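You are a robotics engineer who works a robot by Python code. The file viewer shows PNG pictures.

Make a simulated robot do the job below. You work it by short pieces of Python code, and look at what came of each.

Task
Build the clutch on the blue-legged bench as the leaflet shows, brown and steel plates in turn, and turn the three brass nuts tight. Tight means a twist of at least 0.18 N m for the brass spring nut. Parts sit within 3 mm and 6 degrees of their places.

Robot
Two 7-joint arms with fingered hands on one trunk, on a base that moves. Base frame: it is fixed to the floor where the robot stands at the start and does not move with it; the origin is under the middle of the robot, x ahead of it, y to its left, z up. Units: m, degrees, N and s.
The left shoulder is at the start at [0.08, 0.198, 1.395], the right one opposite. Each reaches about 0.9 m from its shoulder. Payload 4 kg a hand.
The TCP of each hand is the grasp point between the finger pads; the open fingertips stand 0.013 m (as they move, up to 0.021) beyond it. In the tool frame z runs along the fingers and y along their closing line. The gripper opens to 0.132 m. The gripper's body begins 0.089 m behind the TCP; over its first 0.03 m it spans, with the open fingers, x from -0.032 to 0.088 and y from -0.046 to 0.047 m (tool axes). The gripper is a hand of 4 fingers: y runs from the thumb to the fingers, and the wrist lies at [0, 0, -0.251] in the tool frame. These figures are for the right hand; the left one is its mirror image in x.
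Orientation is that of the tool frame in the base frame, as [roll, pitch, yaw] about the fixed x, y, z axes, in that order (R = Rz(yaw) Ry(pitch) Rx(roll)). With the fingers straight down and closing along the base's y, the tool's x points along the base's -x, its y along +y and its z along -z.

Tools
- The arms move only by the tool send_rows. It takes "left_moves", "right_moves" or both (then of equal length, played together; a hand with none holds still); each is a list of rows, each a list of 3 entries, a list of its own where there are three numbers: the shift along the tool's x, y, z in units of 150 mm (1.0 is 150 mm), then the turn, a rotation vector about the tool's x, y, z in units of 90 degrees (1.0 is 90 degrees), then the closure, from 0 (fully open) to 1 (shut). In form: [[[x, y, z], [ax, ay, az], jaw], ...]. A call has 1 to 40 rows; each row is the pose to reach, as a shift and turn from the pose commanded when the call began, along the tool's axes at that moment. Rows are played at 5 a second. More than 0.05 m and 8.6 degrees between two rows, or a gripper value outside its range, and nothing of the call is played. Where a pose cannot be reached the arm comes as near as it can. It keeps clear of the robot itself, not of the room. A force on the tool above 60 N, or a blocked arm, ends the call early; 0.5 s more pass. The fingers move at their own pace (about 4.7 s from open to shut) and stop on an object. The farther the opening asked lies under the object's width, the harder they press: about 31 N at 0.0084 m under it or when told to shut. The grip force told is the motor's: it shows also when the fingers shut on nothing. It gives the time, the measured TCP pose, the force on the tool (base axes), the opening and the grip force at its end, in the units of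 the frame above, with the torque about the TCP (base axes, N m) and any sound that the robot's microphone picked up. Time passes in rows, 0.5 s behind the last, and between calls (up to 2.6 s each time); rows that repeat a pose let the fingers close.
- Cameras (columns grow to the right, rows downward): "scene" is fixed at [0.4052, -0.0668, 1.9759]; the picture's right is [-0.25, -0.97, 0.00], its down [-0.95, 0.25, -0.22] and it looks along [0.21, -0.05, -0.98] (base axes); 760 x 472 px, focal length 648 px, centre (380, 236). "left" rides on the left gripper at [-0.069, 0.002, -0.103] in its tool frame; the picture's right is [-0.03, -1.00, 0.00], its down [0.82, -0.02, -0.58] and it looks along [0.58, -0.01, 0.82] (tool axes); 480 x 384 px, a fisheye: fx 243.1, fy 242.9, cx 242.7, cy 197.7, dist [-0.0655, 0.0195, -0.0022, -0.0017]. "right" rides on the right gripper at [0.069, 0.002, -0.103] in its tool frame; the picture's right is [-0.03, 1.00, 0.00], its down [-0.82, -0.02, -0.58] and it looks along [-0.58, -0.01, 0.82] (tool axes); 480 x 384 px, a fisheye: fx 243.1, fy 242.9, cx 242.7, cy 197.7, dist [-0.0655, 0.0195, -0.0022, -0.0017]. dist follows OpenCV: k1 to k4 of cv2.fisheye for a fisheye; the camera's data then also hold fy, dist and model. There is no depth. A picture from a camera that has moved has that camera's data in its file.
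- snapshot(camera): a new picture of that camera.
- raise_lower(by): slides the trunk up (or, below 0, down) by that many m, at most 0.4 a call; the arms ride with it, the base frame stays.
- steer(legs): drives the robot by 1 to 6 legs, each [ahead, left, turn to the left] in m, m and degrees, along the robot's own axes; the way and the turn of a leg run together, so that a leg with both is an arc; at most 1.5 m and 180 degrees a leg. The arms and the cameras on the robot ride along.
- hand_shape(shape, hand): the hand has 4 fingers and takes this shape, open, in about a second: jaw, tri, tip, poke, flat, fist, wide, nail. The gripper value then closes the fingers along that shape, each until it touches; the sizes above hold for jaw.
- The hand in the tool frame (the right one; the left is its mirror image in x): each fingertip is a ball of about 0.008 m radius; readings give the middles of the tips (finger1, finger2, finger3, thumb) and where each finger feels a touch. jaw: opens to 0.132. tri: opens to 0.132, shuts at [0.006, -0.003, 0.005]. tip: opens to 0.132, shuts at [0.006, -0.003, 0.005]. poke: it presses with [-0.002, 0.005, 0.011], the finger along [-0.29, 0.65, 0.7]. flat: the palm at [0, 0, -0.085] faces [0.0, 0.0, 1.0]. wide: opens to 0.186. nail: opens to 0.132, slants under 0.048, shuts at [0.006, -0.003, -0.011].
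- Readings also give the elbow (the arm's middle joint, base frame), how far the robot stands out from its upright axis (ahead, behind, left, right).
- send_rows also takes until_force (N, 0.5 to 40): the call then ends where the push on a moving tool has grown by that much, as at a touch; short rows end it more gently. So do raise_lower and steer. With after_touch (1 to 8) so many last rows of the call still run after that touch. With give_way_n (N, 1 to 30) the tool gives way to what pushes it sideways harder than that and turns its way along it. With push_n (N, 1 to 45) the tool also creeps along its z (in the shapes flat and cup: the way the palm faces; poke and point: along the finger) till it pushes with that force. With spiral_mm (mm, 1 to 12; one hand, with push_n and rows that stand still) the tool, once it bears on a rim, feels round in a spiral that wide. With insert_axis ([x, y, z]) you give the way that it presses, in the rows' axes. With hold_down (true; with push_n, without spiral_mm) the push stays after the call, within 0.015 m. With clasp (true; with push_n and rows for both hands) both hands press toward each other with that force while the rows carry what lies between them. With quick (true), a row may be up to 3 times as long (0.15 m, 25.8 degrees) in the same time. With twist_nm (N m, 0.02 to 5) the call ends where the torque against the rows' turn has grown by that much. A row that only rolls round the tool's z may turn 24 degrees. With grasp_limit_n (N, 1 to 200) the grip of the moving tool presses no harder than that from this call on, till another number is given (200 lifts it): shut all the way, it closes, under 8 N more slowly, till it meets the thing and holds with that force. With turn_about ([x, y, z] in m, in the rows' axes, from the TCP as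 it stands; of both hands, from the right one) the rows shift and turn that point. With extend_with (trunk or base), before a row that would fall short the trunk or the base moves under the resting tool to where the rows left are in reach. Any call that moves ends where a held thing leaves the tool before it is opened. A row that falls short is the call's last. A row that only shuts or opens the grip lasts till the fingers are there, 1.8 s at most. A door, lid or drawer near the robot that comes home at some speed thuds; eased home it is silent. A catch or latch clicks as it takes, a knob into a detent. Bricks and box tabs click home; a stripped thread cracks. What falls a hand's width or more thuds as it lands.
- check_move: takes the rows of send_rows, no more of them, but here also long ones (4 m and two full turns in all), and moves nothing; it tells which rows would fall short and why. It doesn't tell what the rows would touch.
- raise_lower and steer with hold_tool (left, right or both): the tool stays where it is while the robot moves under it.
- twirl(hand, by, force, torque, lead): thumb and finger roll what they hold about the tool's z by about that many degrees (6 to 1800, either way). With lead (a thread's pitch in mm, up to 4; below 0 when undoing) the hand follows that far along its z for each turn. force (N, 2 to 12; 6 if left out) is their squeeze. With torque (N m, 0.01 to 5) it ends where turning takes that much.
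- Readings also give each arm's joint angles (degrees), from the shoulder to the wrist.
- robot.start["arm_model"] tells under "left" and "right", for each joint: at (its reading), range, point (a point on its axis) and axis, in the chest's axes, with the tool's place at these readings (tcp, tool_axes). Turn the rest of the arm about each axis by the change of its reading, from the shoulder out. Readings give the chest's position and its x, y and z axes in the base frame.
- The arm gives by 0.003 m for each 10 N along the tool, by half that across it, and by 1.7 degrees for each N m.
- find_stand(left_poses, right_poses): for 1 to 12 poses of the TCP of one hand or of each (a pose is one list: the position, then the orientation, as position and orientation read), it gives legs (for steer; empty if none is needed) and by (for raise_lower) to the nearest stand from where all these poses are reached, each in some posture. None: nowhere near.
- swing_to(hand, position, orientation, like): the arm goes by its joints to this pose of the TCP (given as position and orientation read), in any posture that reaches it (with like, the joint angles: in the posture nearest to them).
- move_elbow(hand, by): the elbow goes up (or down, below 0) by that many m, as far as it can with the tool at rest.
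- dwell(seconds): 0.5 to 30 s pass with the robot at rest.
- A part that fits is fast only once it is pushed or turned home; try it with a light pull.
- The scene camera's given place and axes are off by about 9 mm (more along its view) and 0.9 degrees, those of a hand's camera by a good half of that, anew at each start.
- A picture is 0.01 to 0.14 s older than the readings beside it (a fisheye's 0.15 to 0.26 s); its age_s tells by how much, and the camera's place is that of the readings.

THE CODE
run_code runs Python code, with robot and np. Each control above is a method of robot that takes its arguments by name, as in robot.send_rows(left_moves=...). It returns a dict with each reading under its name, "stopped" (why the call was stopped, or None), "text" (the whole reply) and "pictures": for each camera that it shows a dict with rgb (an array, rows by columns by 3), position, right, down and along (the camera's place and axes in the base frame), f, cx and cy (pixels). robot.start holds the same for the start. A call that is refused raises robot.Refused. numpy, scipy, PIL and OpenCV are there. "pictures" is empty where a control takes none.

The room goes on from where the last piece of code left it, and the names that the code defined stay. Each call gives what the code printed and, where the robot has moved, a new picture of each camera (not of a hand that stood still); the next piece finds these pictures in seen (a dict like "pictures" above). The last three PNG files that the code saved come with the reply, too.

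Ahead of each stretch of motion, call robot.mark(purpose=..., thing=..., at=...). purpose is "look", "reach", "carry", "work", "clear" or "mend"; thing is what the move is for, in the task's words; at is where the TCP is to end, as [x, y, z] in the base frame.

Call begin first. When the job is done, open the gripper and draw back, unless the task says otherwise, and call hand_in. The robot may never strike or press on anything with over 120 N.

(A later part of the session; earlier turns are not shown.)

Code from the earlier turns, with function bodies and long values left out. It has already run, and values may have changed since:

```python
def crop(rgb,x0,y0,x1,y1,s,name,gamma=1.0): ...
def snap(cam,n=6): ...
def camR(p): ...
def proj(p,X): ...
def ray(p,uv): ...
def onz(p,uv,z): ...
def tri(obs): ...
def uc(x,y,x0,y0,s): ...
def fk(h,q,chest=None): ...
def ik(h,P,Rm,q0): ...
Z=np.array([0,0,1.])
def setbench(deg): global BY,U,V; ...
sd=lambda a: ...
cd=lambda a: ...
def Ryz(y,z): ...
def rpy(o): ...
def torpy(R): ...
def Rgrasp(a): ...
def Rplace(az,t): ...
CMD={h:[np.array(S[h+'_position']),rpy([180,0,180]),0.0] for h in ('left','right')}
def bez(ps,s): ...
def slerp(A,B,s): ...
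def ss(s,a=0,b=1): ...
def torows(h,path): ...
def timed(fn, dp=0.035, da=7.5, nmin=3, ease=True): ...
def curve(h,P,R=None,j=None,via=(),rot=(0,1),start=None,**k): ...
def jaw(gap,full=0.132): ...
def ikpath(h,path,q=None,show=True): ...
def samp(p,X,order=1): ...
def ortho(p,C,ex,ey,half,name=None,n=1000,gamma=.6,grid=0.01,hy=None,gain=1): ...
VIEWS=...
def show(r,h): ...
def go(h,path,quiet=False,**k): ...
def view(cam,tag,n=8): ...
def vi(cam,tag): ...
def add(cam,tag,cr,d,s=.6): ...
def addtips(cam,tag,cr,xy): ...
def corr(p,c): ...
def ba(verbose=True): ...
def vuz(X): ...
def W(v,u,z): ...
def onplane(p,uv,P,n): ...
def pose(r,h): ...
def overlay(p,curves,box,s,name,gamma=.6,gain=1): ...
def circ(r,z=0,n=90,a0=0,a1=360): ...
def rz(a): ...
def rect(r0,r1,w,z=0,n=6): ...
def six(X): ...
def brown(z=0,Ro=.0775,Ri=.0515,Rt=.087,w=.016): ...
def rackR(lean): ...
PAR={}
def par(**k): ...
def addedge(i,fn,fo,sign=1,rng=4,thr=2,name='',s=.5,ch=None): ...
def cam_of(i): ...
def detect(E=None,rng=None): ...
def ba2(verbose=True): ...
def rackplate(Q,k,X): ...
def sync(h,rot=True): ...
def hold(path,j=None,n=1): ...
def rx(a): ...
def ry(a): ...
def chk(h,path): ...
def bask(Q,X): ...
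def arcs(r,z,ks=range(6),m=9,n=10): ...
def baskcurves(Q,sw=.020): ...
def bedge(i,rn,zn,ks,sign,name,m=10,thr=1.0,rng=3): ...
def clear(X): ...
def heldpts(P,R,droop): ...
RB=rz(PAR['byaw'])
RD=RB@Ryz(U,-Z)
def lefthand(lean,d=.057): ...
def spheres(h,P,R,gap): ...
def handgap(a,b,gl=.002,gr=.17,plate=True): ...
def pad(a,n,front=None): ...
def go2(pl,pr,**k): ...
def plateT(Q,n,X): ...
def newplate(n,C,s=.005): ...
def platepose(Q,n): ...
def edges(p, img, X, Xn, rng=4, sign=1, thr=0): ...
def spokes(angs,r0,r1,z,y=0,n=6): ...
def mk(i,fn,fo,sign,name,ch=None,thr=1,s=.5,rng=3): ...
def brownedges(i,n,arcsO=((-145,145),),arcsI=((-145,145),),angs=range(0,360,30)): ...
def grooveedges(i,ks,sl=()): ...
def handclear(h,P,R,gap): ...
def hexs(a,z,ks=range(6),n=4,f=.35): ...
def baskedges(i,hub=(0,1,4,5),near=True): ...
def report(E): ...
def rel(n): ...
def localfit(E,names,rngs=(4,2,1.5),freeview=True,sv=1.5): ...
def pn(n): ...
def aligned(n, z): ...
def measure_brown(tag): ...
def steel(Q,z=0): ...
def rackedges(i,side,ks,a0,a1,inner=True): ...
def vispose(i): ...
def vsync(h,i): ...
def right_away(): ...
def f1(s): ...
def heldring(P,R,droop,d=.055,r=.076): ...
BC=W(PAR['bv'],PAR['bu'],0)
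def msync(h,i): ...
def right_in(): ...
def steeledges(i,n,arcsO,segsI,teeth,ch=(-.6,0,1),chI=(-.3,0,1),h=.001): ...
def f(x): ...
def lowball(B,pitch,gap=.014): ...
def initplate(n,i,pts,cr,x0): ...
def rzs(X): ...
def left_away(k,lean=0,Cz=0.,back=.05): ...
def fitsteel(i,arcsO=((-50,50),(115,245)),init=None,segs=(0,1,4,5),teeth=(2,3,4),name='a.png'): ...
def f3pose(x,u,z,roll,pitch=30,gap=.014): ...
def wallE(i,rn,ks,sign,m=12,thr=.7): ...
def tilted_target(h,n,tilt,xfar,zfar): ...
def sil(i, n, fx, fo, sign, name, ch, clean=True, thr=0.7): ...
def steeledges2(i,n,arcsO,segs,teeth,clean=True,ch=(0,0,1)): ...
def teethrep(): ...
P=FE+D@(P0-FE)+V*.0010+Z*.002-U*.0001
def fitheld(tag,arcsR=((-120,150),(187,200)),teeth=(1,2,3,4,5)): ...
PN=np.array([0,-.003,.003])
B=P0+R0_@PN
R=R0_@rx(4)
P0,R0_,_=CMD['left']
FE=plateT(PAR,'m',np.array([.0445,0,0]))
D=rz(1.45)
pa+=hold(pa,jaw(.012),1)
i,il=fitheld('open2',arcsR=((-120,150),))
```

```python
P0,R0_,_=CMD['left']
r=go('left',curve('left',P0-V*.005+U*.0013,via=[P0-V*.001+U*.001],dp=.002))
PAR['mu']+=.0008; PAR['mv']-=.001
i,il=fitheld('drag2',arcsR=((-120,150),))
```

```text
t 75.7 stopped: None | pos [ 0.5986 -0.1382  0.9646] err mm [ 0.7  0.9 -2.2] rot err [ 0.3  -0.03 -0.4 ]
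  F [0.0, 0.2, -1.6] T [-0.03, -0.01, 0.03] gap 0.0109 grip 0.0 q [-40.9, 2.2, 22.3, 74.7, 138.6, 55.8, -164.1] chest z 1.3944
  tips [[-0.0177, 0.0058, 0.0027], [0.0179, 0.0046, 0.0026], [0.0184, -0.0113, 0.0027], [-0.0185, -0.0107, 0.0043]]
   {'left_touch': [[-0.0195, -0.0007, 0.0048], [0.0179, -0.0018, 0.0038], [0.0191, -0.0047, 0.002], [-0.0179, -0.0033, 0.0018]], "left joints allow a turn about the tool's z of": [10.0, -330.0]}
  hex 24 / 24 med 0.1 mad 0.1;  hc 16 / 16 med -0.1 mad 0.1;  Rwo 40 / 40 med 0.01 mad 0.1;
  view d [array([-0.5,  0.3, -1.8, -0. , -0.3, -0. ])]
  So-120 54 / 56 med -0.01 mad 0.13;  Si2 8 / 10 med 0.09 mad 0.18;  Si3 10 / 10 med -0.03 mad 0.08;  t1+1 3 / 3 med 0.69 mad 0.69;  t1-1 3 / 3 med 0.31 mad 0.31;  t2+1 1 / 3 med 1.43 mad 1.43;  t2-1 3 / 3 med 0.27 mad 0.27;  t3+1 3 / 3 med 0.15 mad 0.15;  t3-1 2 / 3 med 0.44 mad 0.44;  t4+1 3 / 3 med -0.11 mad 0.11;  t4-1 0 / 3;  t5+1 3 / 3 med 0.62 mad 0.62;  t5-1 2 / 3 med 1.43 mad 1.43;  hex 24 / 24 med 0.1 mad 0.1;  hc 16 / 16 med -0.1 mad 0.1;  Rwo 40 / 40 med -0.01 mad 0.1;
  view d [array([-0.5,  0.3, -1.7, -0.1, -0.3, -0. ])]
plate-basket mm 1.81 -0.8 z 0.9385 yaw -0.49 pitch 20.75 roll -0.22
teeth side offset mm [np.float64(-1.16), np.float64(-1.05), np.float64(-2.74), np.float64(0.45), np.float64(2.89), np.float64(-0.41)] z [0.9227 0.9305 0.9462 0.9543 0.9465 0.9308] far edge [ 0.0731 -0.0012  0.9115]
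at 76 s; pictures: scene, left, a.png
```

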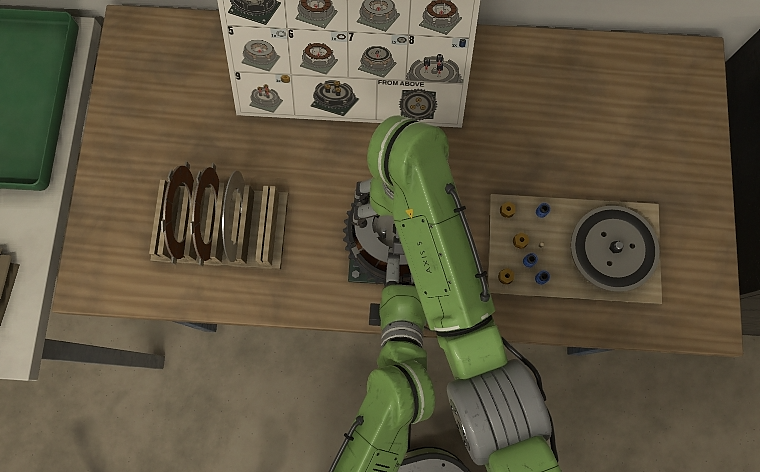

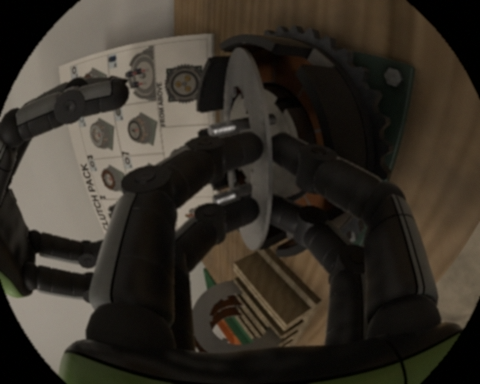

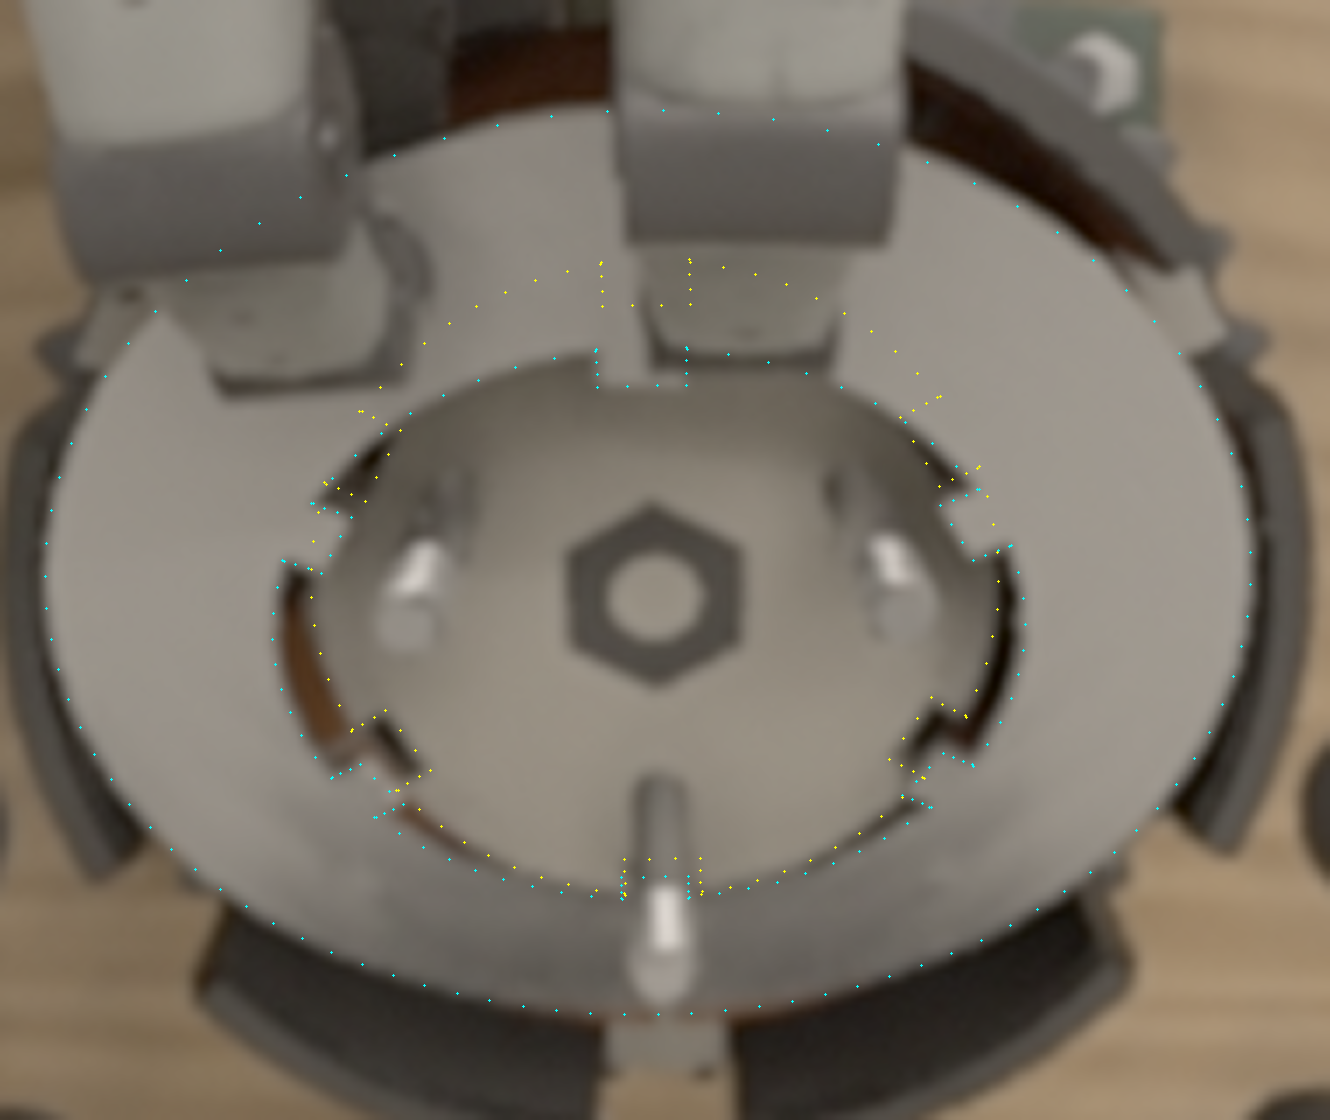

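```python
P0,R0_,j=CMD['left']; R1_=rz(.9)@R0_; P1=P0+V*.0015+U*.0006
pa=[(P1,R1_,j)]*2+[(P1+Z*.0015,R1_,jaw(.018))]*2
pa+=curve('left',P1-V*.042+Z*.001,start=pa[-1],dp=.007)
r=go('left',pa)
view('right','lay2b'); L=view('left','lay2b'); i=vi('right','lay2b'); crop(L['rgb']*1.4,150,0,450,300,4,'b.png',.6); crop(VIEWS[i]['p']['rgb']*1.3,150,40,340,210,7,'a.png',.6)
```

```text
t 78.6 stopped: None | pos [ 0.5592 -0.1256  0.9654] err mm [-0.4  0.3 -2.4] rot err [ 0.18 -0.41 -0.4 ]
  F [-0.4, 0.7, 0.2] T [0.01, 0.0, 0.0] gap 0.0177 grip 0.0 q [-43.7, -5.4, 24.4, 81.8, 134.4, 59.1, -161.5] chest z 1.3944
  tips [[-0.0179, 0.0164, 0.0049], [0.0179, 0.0165, 0.0047], [0.0181, -0.0172, 0.0043], [-0.0179, -0.0171, 0.0046]]
   {"left joints allow a turn about the tool's z of": [10.0, -330.0]}
at 79 s; pictures: scene, left, b.png, a.png
```

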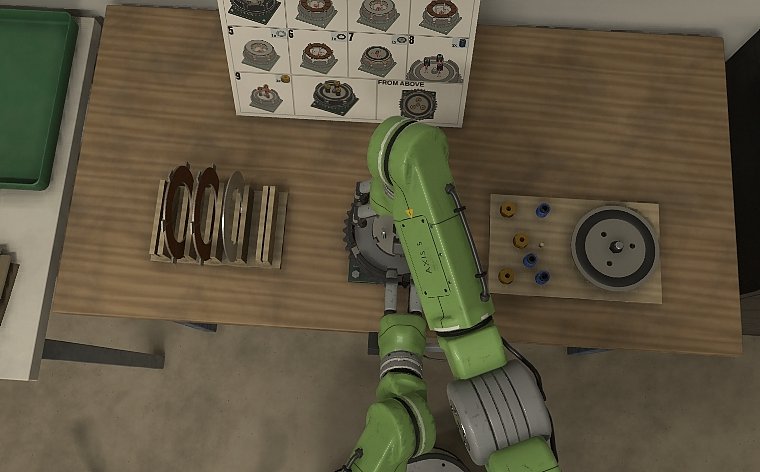

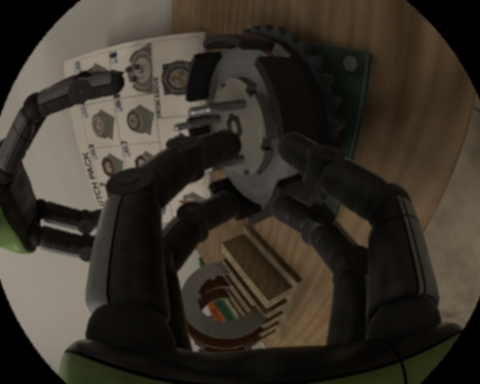

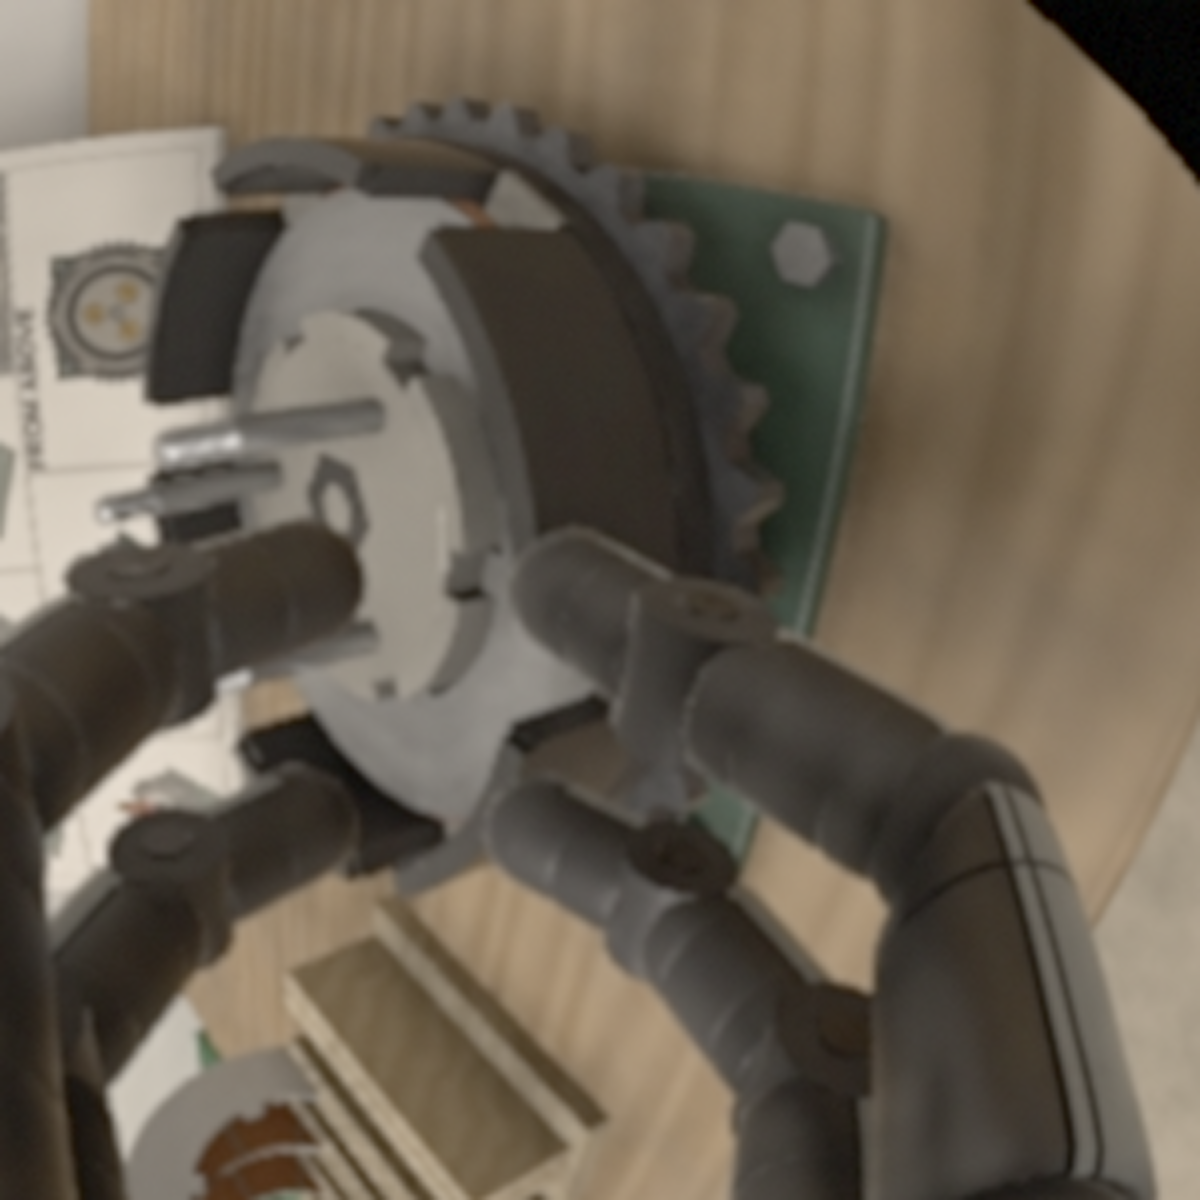

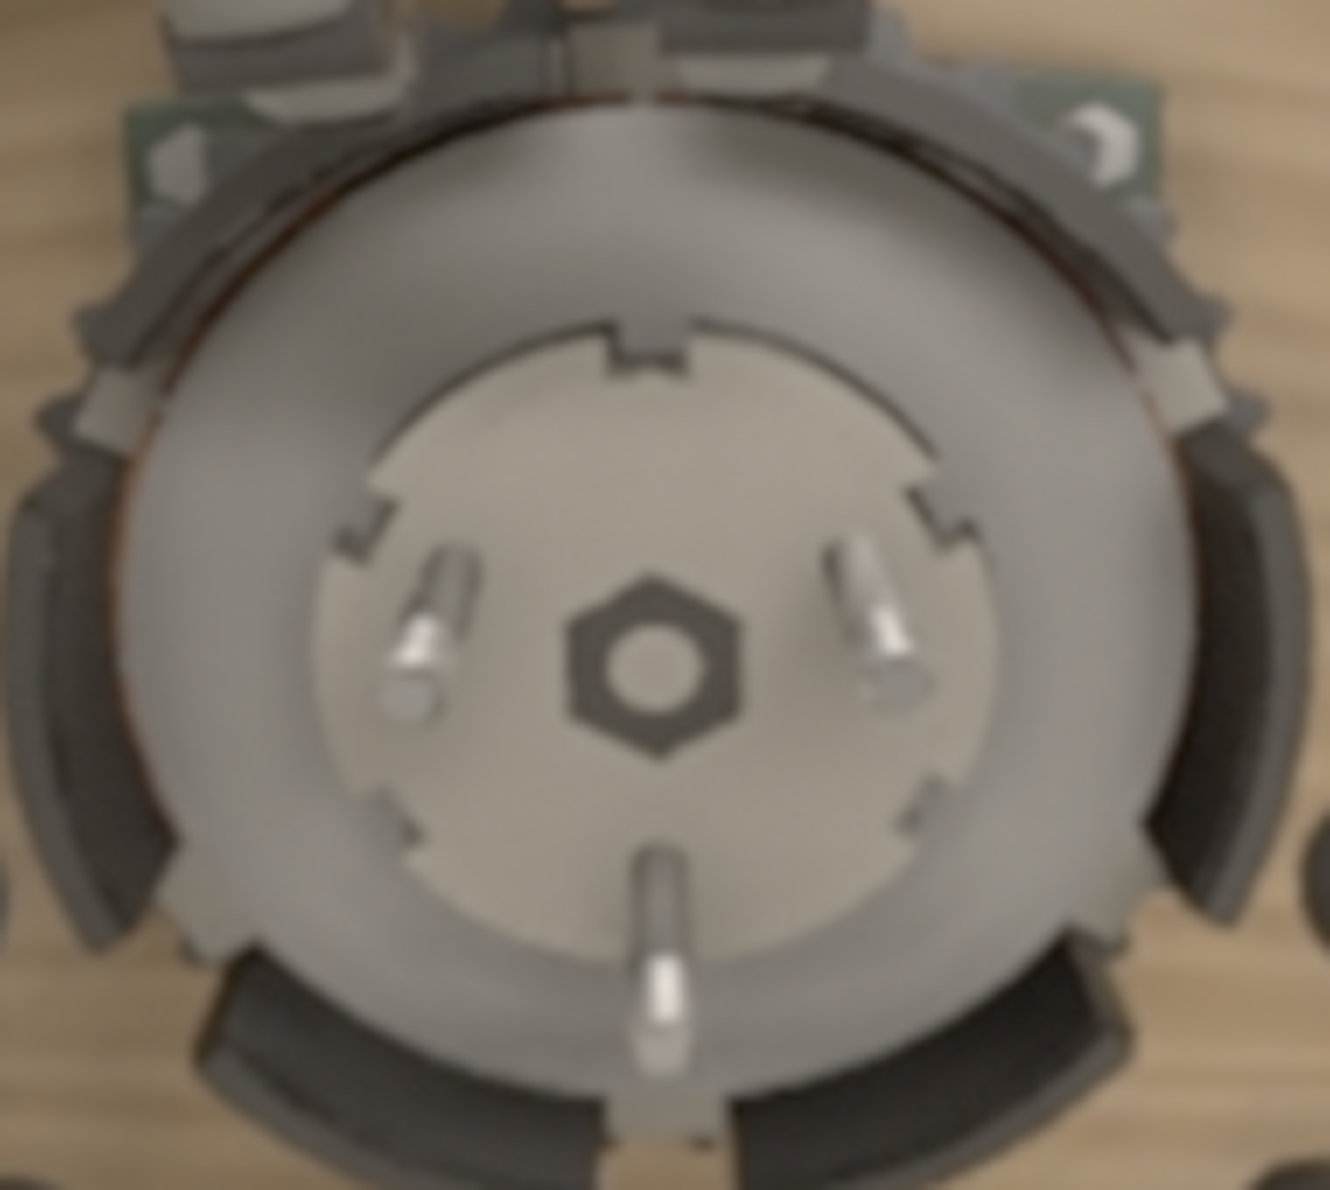

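```python
Eb=baskedges(i,hub=(),near=False)+[wallE(i,'Rwo',(0,1,4,5),1)]; newplate('m',BC+Z*.9125,.003)
localfit(steeledges2(i,'m',((12,48),(72,108),(132,160),(200,228),(252,288),(312,348)),(),())+Eb,pn('m'),(3,2,1.5)); rel('m')
vsync('right',i); msync('left',vi('left','lay2b'))
def left_to_grasp(k,lean,d,Cz=0.):
    P0,R0_,_=CMD['left']; Rg=rz(PAR['ryaw'])@Rgrasp(30); C=rackplate(PAR,k,np.zeros(3))+Z*Cz; Re=Rg@rx(lean); Pg=C-Rg[:,2]*d-Re[:,2]*.005; Pe=Pg-Rg[:,2]*.05; j=jaw(.014)
    def f(s):
        if s>.85: return Pe+(Pg-Pe)*(s-.85)/.15,Re,j
        t=s/.85; return bez([P0,P0-V*.03+U*.03+Z*.08,W(.54,vuz(Pe)[1]-.02,1.13),Pe-Rg[:,2]*.05,Pe],t),slerp(R0_,Re,ss(t,.05,.9)),j
    pa=timed(f,dp=.03,da=7.5); return pa+hold(pa,None,1)+hold(pa,1.,2)
pl=left_to_grasp(1,-3,.057); RWAIT=W(.668,-.15,1.04)
pr=pad(curve('right',RWAIT,RD,dp=.025),len(pl))
g=[handgap(a,b,.014,.10,False) for a,b in zip(pl,pr)]; k=[round(handclear('left',p,R,.014)) for p,R,j in pl]; print(g,k)
c=robot.check_move(left_moves=torows('left',pl),right_moves=torows('right',pr))['text'].split('\n')[0]; print(c)
if c.startswith('every') and min(g)>20 and min(k)>0:
    robot.mark(purpose='reach',thing='second brown plate',at=pl[-1][0].tolist())
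    r=go2(pl,pr); view('left','grip3'); view('right','wait3')
```

```text
So12 9 / 9 med -0.01 mad 0.01;  So72 9 / 9 med 0.0 mad 0.0;  So132 7 / 7 med 0.1 mad 0.1;  So200 7 / 7 med 0.1 mad 0.2;  So252 9 / 9 med -0.1 mad 0.1;  So312 9 / 9 med 0.09 mad 0.09;  hex 24 / 24 med 0.11 mad 0.11;  hc 16 / 16 med -0.11 mad 0.11;  Rwo 40 / 40 med -0.01 mad 0.1;
  view d [array([-0.6,  0.3, -1.7,  0. , -0.3, -0. ])]
plate-basket mm 0.1 0.5 z 0.9123 yaw -0.0 pitch 0.81 roll -0.22
[71, 64, 63, 79, 113, 142, 180, 220, 262, 300, 331, 358, 380, 397, 413, 430, 445, 450, 450, 450, 451, 451, 451, 451] [19, 33, 50, 67, 84, 102, 120, 119, 105, 96, 92, 86, 80, 76, 68, 59, 45, 20, 4, 3, 3, 3, 3, 3]
every row is in reach
t 84.6 stopped: None | pos [0.741  0.2109 0.993 ] err mm [ 0.1  0.9 -1.3] rot err [ 0.01  0.31 -0.13]
  F [0.5, 0.3, -0.4] T [0.0, 0.03, -0.02] gap 0.0016 grip 30.9 q [4.3, 25.0, 31.0, 46.3, 162.9, 87.5, -137.4] chest z 1.3986
  tips [[-0.0181, 0.0064, 0.0043], [0.0178, 0.0054, 0.005], [0.0184, -0.0074, 0.0035], [-0.0181, -0.0071, 0.0044]]
   {'left_mean force': [-0.01, 0.29, 0.33], 'left_touch': [[-0.0185, 0.0021, 0.0053], [0.0181, 0.0013, 0.0036], [0.0175, -0.0031, 0.005], [-0.018, -0.0021, 0.0039]], 'right_mean force': [-0.01, 0.02, 0.18], "left joints allow a turn about the tool's z of": [30.0, -310.0], "right joints allow a turn about the tool's z of": [150.0, -220.0]}
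t 84.6 stopped: None | pos [ 0.5889 -0.3526  1.0395] err mm [ 0.6 -2.5 -0.5] rot err [0.03 0.1  0.22]
  F [-0.5, 0.3, 0.2] T [0.0, 0.01, 0.02] gap 0.1027 grip 0.0 q [17.0, 23.0, 41.2, 49.3, 118.9, 149.2, 29.6] chest z 1.3986
  tips [[0.0179, 0.0596, 0.0053], [-0.0183, 0.059, 0.0044], [-0.0177, -0.0596, 0.0054], [0.0184, -0.0591, 0.0057]]
   {'left_mean force': [-0.01, 0.29, 0.33], 'left_touch': [[-0.0185, 0.0021, 0.0053], [0.0181, 0.0013, 0.0036], [0.0175, -0.0031, 0.005], [-0.018, -0.0021, 0.0039]], 'right_mean force': [-0.01, 0.02, 0.18], "left joints allow a turn about the tool's z of": [30.0, -310.0], "right joints allow a turn about the tool's z of": [150.0, -220.0]}
at 85 s; pictures: scene, right, left
```

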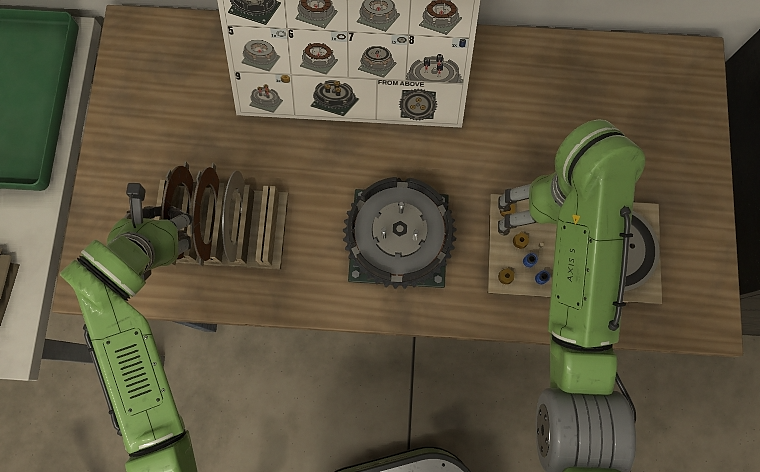

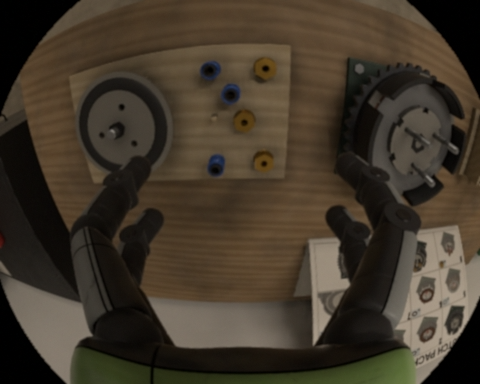

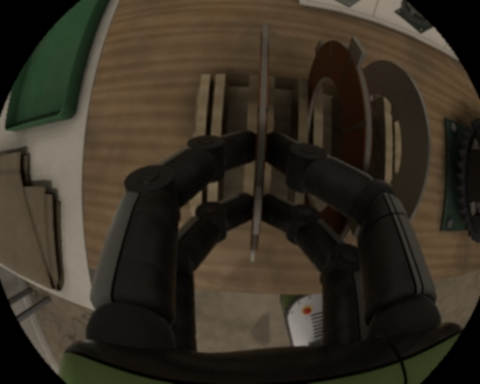

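```python
INRACK=[2,3]; msync('left',vi('left','grip3'))
def platepts(kind):
    if kind=='b': return np.vstack([circ(r_,0,73) for r_ in (.0503,.057,.064,.071,.078)]+[six(rect(.078,.087,.018))])
    return np.vstack([circ(r_,0,73) for r_ in (.047,.054,.061,.068,.076)]+[six(rect(.047,.042,.0096))])
def heldX(P,R,droop,kind,d): X=platepts(kind); return P+R[:,2]*.0045+(np.c_[X[:,1],X[:,2],X[:,0]+d])@(R@rx(droop)).T
def fineclear(X):
    q=vuz(X-BC); ds=min(np.hypot(np.maximum(np.hypot(q[:,0]-.03*cd(a),q[:,1]-.03*sd(a))-.004,0),np.maximum(q[:,2]-.97,0)).min() for a in (0,120,240))
    dw=np.hypot(np.maximum(np.abs(np.hypot(q[:,0],q[:,1])-.083)-.0036,0),np.maximum(q[:,2]-.9375,0)).min(); return round(ds*1e3)-2,round(dw*1e3)-2
def rackclear(X):
    q=vuz(X); d=[np.linalg.norm(np.maximum(np.abs(q-[.669,.384,.88])-[.07,.115,.03],0),axis=1).min()]
    for k in INRACK:
        c=vuz(rackplate(PAR,k,np.zeros(3))); rr=np.hypot(q[:,0]-c[0],q[:,2]-c[2]); d.append(np.hypot(np.maximum(rr-(.087 if k<3 else .076),0),q[:,1]-c[1]).min()-.004)
    return round(min(d)*1e3)
def preplace(tilt,xfar,zfar,droop,Ro,d):
    Rp=RB@Rplace(0,tilt); R=Rp@rx(-droop); return BC+RB@V*xfar+Z*zfar-Rp[:,2]*(Ro+d)-R[:,2]*.0045,R
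def carry(PL,RL,top,r0=.2):
    P0,Rn,_=CMD['left']; u0=vuz(P0)[1]; Pa=PL+Z*.03
    def f(s):
        if s<.2: return P0+Z*.055*s/.2,Rn,1.
        if s>.9: return Pa+(PL-Pa)*(s-.9)/.1,RL,1.
        t=(s-.2)/.7; return bez([P0+Z*.055,W(.625,u0+.002,top),W(.585,u0-.05,top),Pa+Z*.09,Pa],t),slerp(Rn,RL,ss(t,r0,1)),1.
    return timed(f,dp=.03,da=7)
PL,RL=preplace(23,.0748,.949,4.5,.0778,.057); pa=carry(PL,RL,1.21)
print([rackclear(heldX(p,R,4,'b',.057)) for p,R,j in pa]); print([fineclear(heldX(p,R,5,'b',.057)) for p,R,j in pa][-10:]); print([handgap(a,CMD['right'],0,.103) for a in pa]); r=chk('left',pa); print(len(pa))
```

```text
[0, 0, 9, 39, 35, 25, 8, 10, 23, 28, 29, 30, 35, 45, 60, 76, 94, 116, 140, 155, 159, 150, 141, 138]
[(163, 141), (144, 126), (121, 113), (98, 100), (78, 87), (60, 74), (42, 57), (19, 31), (13, 12), (13, 5)]
[453, 452, 452, 453, 453, 448, 434, 409, 385, 355, 326, 298, 272, 249, 229, 202, 170, 138, 107, 82, 63, 62, 70, 74]
every row is in reach
24
at 85 s; pictures: scene
```

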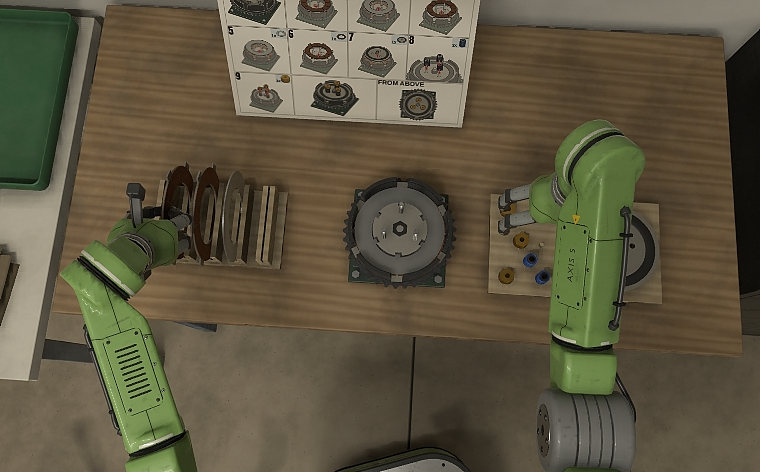

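```python
def carry(PL,RL,top,r0=.2,up=.09):
    P0,Rn,_=CMD['left']; u0=vuz(P0)[1]; Pa=PL+Z*.025
    def f(s):
        if s<.2: return P0+Z*up*s/.2,Rn,1.
        if s>.9: return Pa+(PL-Pa)*(s-.9)/.1,RL,1.
        t=(s-.2)/.7; return bez([P0+Z*up,W(.625,u0+.004,top),W(.595,u0-.06,top),Pa+Z*.08,Pa],t),slerp(Rn,RL,ss(t,r0,.97)),1.
    return timed(f,dp=.03,da=7)
PL,RL=preplace(23,.0748,.952,4.5,.0778,.057); pa=carry(PL,RL,1.21,.1)
a=[rackclear(heldX(p,R,4,'b',.057)) for p,R,j in pa]; b=[fineclear(heldX(p,R,5,'b',.057)) for p,R,j in pa]; print(a,b[-8:])
if min(a[3:])>15 and np.min(b)>6 and chk('left',pa)['text'].startswith('every'):
    robot.mark(purpose='carry',thing='second brown plate',at=(PL-Z*.035).tolist())
    r=go('left',pa)
    for c in ('left','right','scene'): view(c,'pp3')
    par(mv=(PAR['bv']+.003,.004),mu=(PAR['bu'],.004),mz=(.982,.004),myaw=(.18,2),mp=(23,3),mr=(0,1))
    cs=[plateT(PAR,'m',brown(.0018,PAR['Ro'],PAR['Ri'],.087,.018))]
    overlay(cam_of(vi('right','pp3')),cs,(320,40,480,240),5,'a.png'); overlay(cam_of(vi('scene','pp3')),cs,(330,155,470,295),7,'b.png')
```

```text
[0, 0, 10, 40, 39, 32, 21, 17, 18, 23, 26, 35, 34, 38, 50, 67, 87, 110, 134, 154, 158, 152, 142, 139] [(124, 120), (101, 105), (80, 91), (62, 77), (44, 59), (21, 34), (13, 15), (13, 8)]
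every row is in reach
t 89.8 stopped: None | pos [ 0.6073 -0.1353  1.0057] err mm [ 1.9 -4.1 -0.4] rot err [-0.    0.    0.02]
  F [0.7, -0.4, -1.5] T [0.02, 0.03, -0.02] gap 0.0022 grip 30.6 q [-40.9, -5.0, 29.2, 71.1, 126.8, 38.0, -143.6] chest z 1.3985
  tips [[-0.0181, 0.0064, 0.0043], [0.0178, 0.0054, 0.005], [0.0184, -0.0074, 0.0035], [-0.0181, -0.0071, 0.0044]]
   {'left_touch': [[-0.0177, 0.0014, 0.004], [0.0181, 0.0004, 0.0038], [0.0183, -0.0026, 0.0054], [-0.0184, -0.0016, 0.0034]], "left joints allow a turn about the tool's z of": [80.0, -320.0]}
at 90 s; pictures: scene, left, a.png, b.png
```

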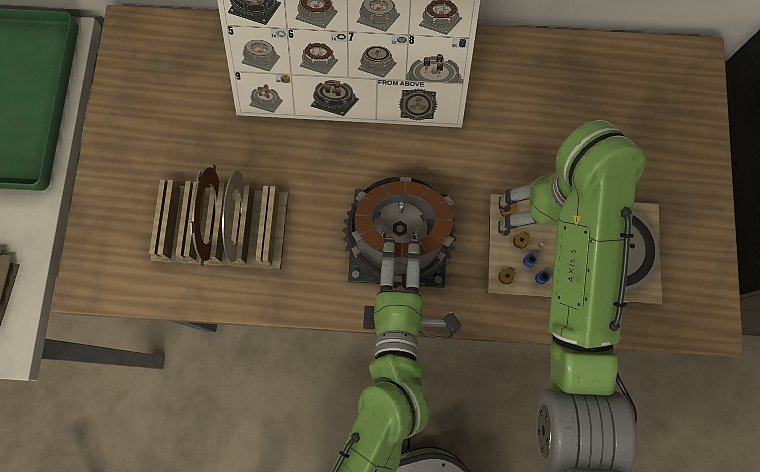

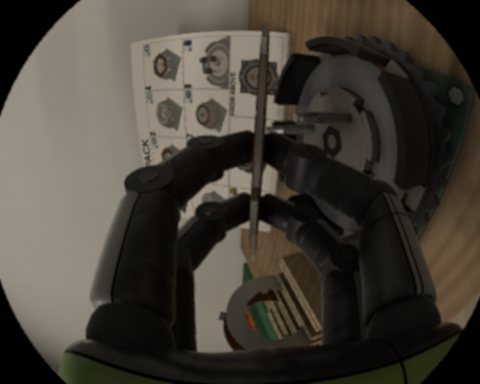

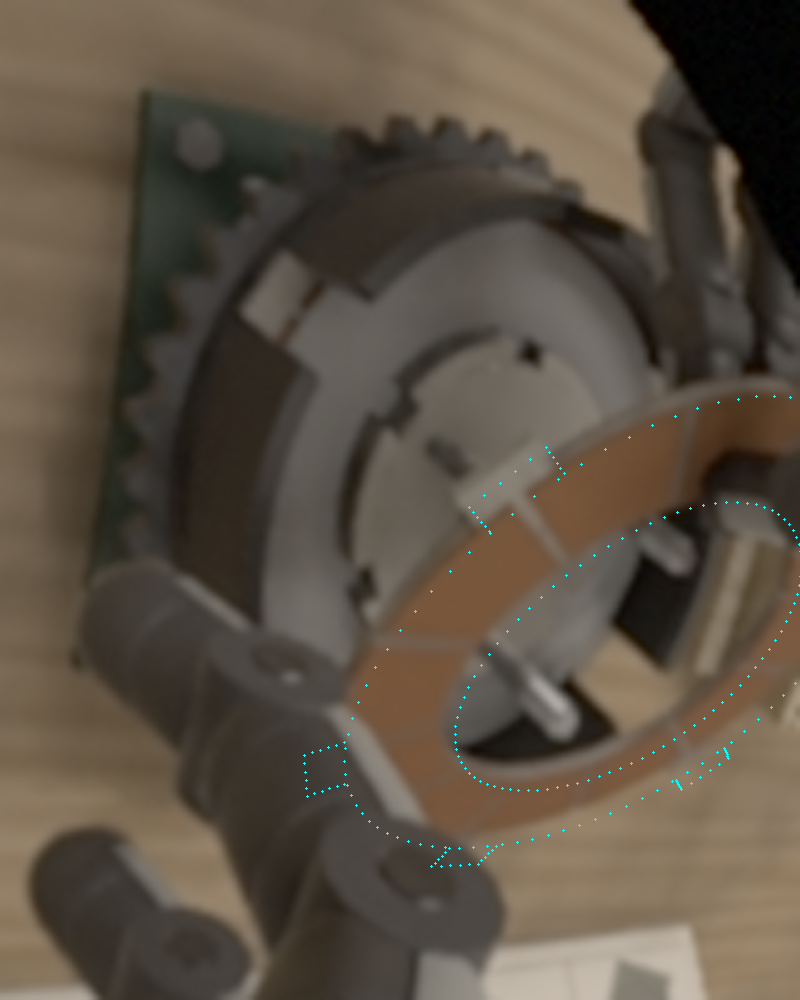

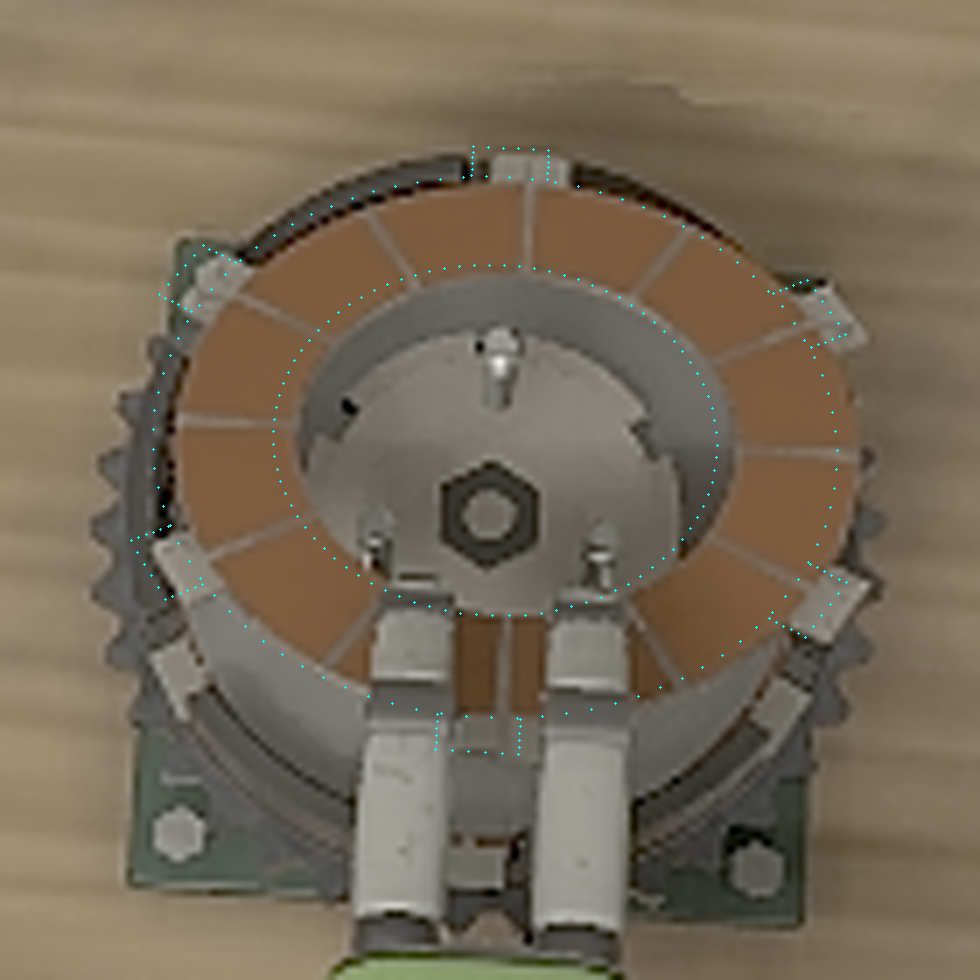

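```python
def arcE(i,rn,zn,a0,a1,sign,name,ch=None,thr=.7,N=None):
    N=N or int((a1-a0)/4)+2; return mk(i,lambda Q:bask(Q,circ(Q[rn],Q[zn],N,a0,a1)),lambda Q:bask(Q,circ(Q[rn]+.001,Q[zn],N,a0,a1)),sign,name,ch,thr)
def sideref(i): return [arcE(i,'Rw','zw',195,230,-1,'wi3'),arcE(i,'Rw','zw',250,280,-1,'wi4'),arcE(i,'Rh','zh',190,230,-1,'hub3'),arcE(i,'Rh','zh',250,290,-1,'hub4')]
def fitbrown(tag):
    i=vi('right',tag); s=vi('scene',tag)
    for k,s_ in zip(pn('m'),[.004]*3+[3]*3): par(**{k:(PAR[k],s_)})
    Es=brownedges(s,'m'); 
    for e in Es: e['s']=.2
    localfit(Es,['mv','mu','myaw','mp'],(3,1.5))
    Er=brownedges(i,'m',((-165,-80),(20,115)),((-160,-20),(0,120)),(210,240,270,30,60,90))+sideref(i)
    localfit(Es+Er,pn('m'),(3,2,1.5)); rel('m')
    X=vuz(plateT(PAR,'m',circ(.083,0,7)[:6])-BC)@rz(PAR['byaw']); print('tab side offset mm',np.round([(rz(-60*k)@x)[1]*1e3 for k,x in enumerate(X)],2),'z',X[:,2].round(4),'far edge',vuz(plateT(PAR,'m',np.array([PAR['Ro'],0,0]))-BC))
    cs=[plateT(PAR,'m',brown(.0018,PAR['Ro'],PAR['Ri'],.087,.018))]
    overlay(cam_of(i),cs+baskcurves(PAR,PAR['sw'])[:3:2],(320,40,480,240),5,'a.png'); overlay(cam_of(s),cs,(330,155,470,295),7,'b.png')
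PAR['mu']-=.005; PAR['mv']-=.001; fitbrown('pp3')
```

```text
mRo 50 / 50 med -0.09 mad 0.1;  mRi 50 / 50 med 0.1 mad 0.11;  mspokes 70 / 72 med 0.01 mad 0.1;
  view d []
  mRo 50 / 50 med -0.0 mad 0.1;  mRi 50 / 50 med 0.1 mad 0.1;  mspokes 69 / 72 med 0.0 mad 0.09;  mRo 16 / 16 med -0.01 mad 0.21;  mRo 11 / 17 med 0.2 mad 0.3;  mRi 25 / 25 med 0.21 mad 0.22;  mRi 21 / 22 med -0.0 mad 0.2;  mspokes 34 / 36 med 0.02 mad 0.11;  wi3 10 / 10 med -0.06 mad 0.15;  wi4 9 / 9 med -0.21 mad 0.21;  hub3 12 / 12 med 0.09 mad 0.09;  hub4 12 / 12 med -0.0 mad 0.1;
  view d [array([-0.9,  0.8, -0.5, -0.7,  2.6,  4.1])]
plate-basket mm 2.31 -4.81 z 0.9836 yaw -0.18 pitch 24.43 roll -0.75
tab side offset mm [-5.05 -1.1  -2.71  4.58  7.69 -3.55] z [0.9493 0.9656 0.9999 1.0179 1.0016 0.9673] far edge [ 0.0732 -0.0048  0.9514]
at 90 s; pictures: a.png, b.png
```

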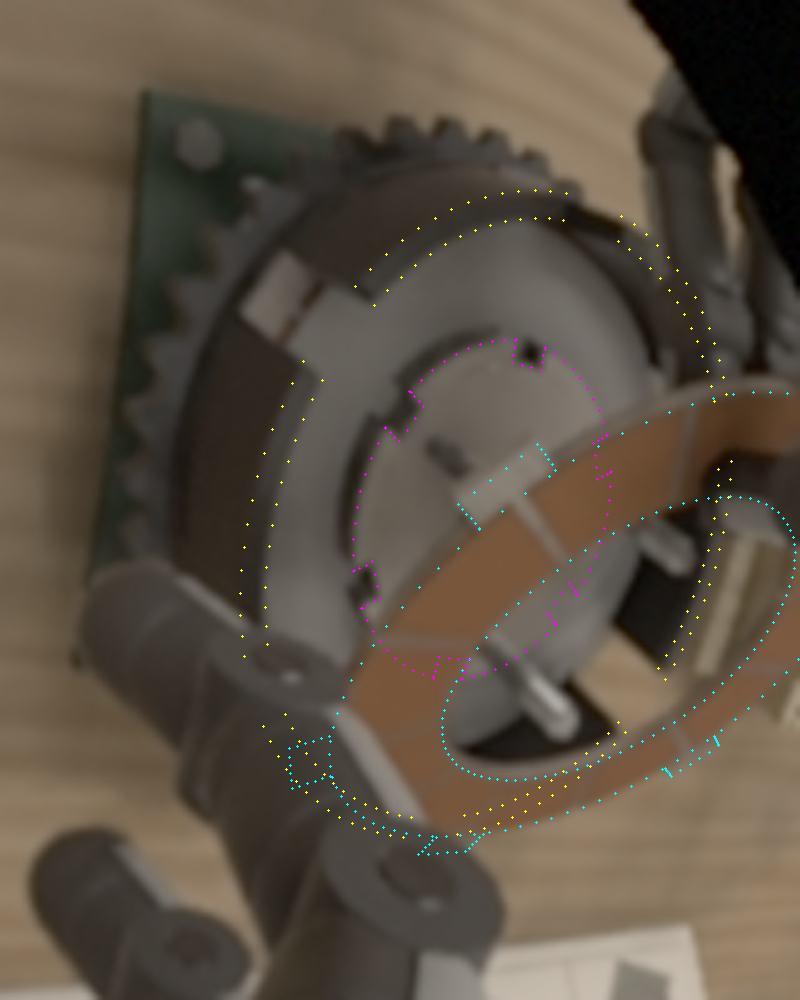

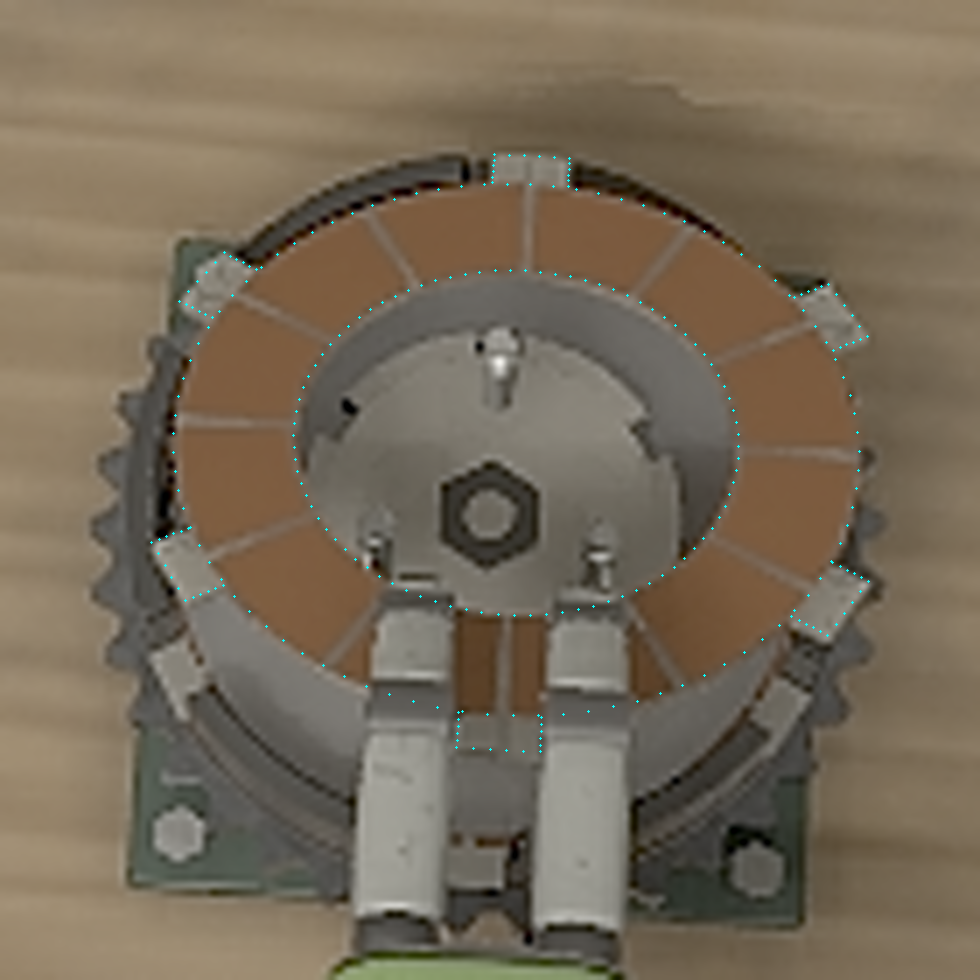

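```python
def tilted_target(h,n,tilt,xfar,zfar,Ro):
    C,Rp=platepose(PAR,n); Rt=rz(BY+PAR['byaw'])@ry(tilt); Ct=BC+RB@V*xfar+Z*zfar-Rt[:,0]*Ro; D=Rt@Rp.T; P,R,_=CMD[h]; return Ct+D@(P-C),D@R
def dogleg(h,P,R,drop=.004,dp=.006):
    P0,R0_,j=CMD[h]; Pa=np.r_[P[:2],P0[2]-drop]
    return timed(lambda s:(bez([P0,np.r_[P[:2],P0[2]],Pa],s/.3),slerp(R0_,R,s/.3),j) if s<.3 else (Pa+(P-Pa)*(s-.3)/.7,R,j),dp=dp,da=2)
msync('left',vi('left','pp3'))
P,R=tilted_target('left','m',24,.0747,.916,PAR['Ro']); print(vuz(P-BC),np.degrees(np.arcsin(-R[2,2])))
r=go('left',dogleg('left',P,R),until_force=6)
for c in ('left','right','scene'): view(c,'dn3')
PAR.update(mv=PAR['bv']+.0036,mu=PAR['bu'],mz=.9476,myaw=.18,mp=24,mr=0)
if not r['stopped']: fitbrown('dn3')
```

```text
[-0.0494  0.0012  0.9694] 18.055946899243835
t 92.1 stopped: None | pos [ 0.6088 -0.1275  0.9694] err mm [-1.   3.7 -0. ] rot err [-0.06 -0.25 -0.1 ]
  F [0.1, -0.2, -0.2] T [-0.01, 0.02, -0.09] gap 0.0021 grip 30.9 q [-40.1, -2.8, 23.7, 68.4, 120.9, 32.1, -134.3] chest z 1.3985
  tips [[-0.0181, 0.0064, 0.0043], [0.0178, 0.0054, 0.005], [0.0184, -0.0074, 0.0035], [-0.0187, -0.0067, 0.0039]]
   {'left_touch': [[-0.0179, 0.0022, 0.0046], [0.0175, 0.0012, 0.0043], [0.018, -0.0027, 0.0054], [-0.018, -0.0016, 0.004]], "left joints allow a turn about the tool's z of": [90.0, -310.0]}
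  mRo 50 / 50 med -0.0 mad 0.1;  mRi 50 / 50 med 0.1 mad 0.1;  mspokes 70 / 72 med 0.0 mad 0.09;
  view d []
  mRo 50 / 50 med -0.01 mad 0.1;  mRi 50 / 50 med 0.1 mad 0.1;  mspokes 70 / 72 med 0.0 mad 0.09;  mRo 16 / 16 med 0.01 mad 0.11;  mRo 17 / 17 med 0.01 mad 0.42;  mRi 24 / 25 med 0.11 mad 0.11;  mRi 20 / 22 med 0.21 mad 0.21;  mspokes 35 / 36 med 0.1 mad 0.11;  wi3 10 / 10 med -0.12 mad 0.16;  wi4 8 / 9 med -0.03 mad 0.1;  hub3 11 / 12 med 0.09 mad 0.18;  hub4 6 / 12 med -0.29 mad 0.3;
  view d [array([-0.8,  0.4, -0.3, -0.3,  4. ,  3.7])]
plate-basket mm 2.13 1.76 z 0.9488 yaw -0.54 pitch 23.33 roll -0.27
tab side offset mm [ 1.03  1.32 -6.31 -2.47  3.26 -0.87] z [0.9159 0.9321 0.9649 0.9817 0.9656 0.9327] far edge [0.0736 0.0013 0.918 ]
at 92 s; pictures: scene, left, a.png, b.png
```

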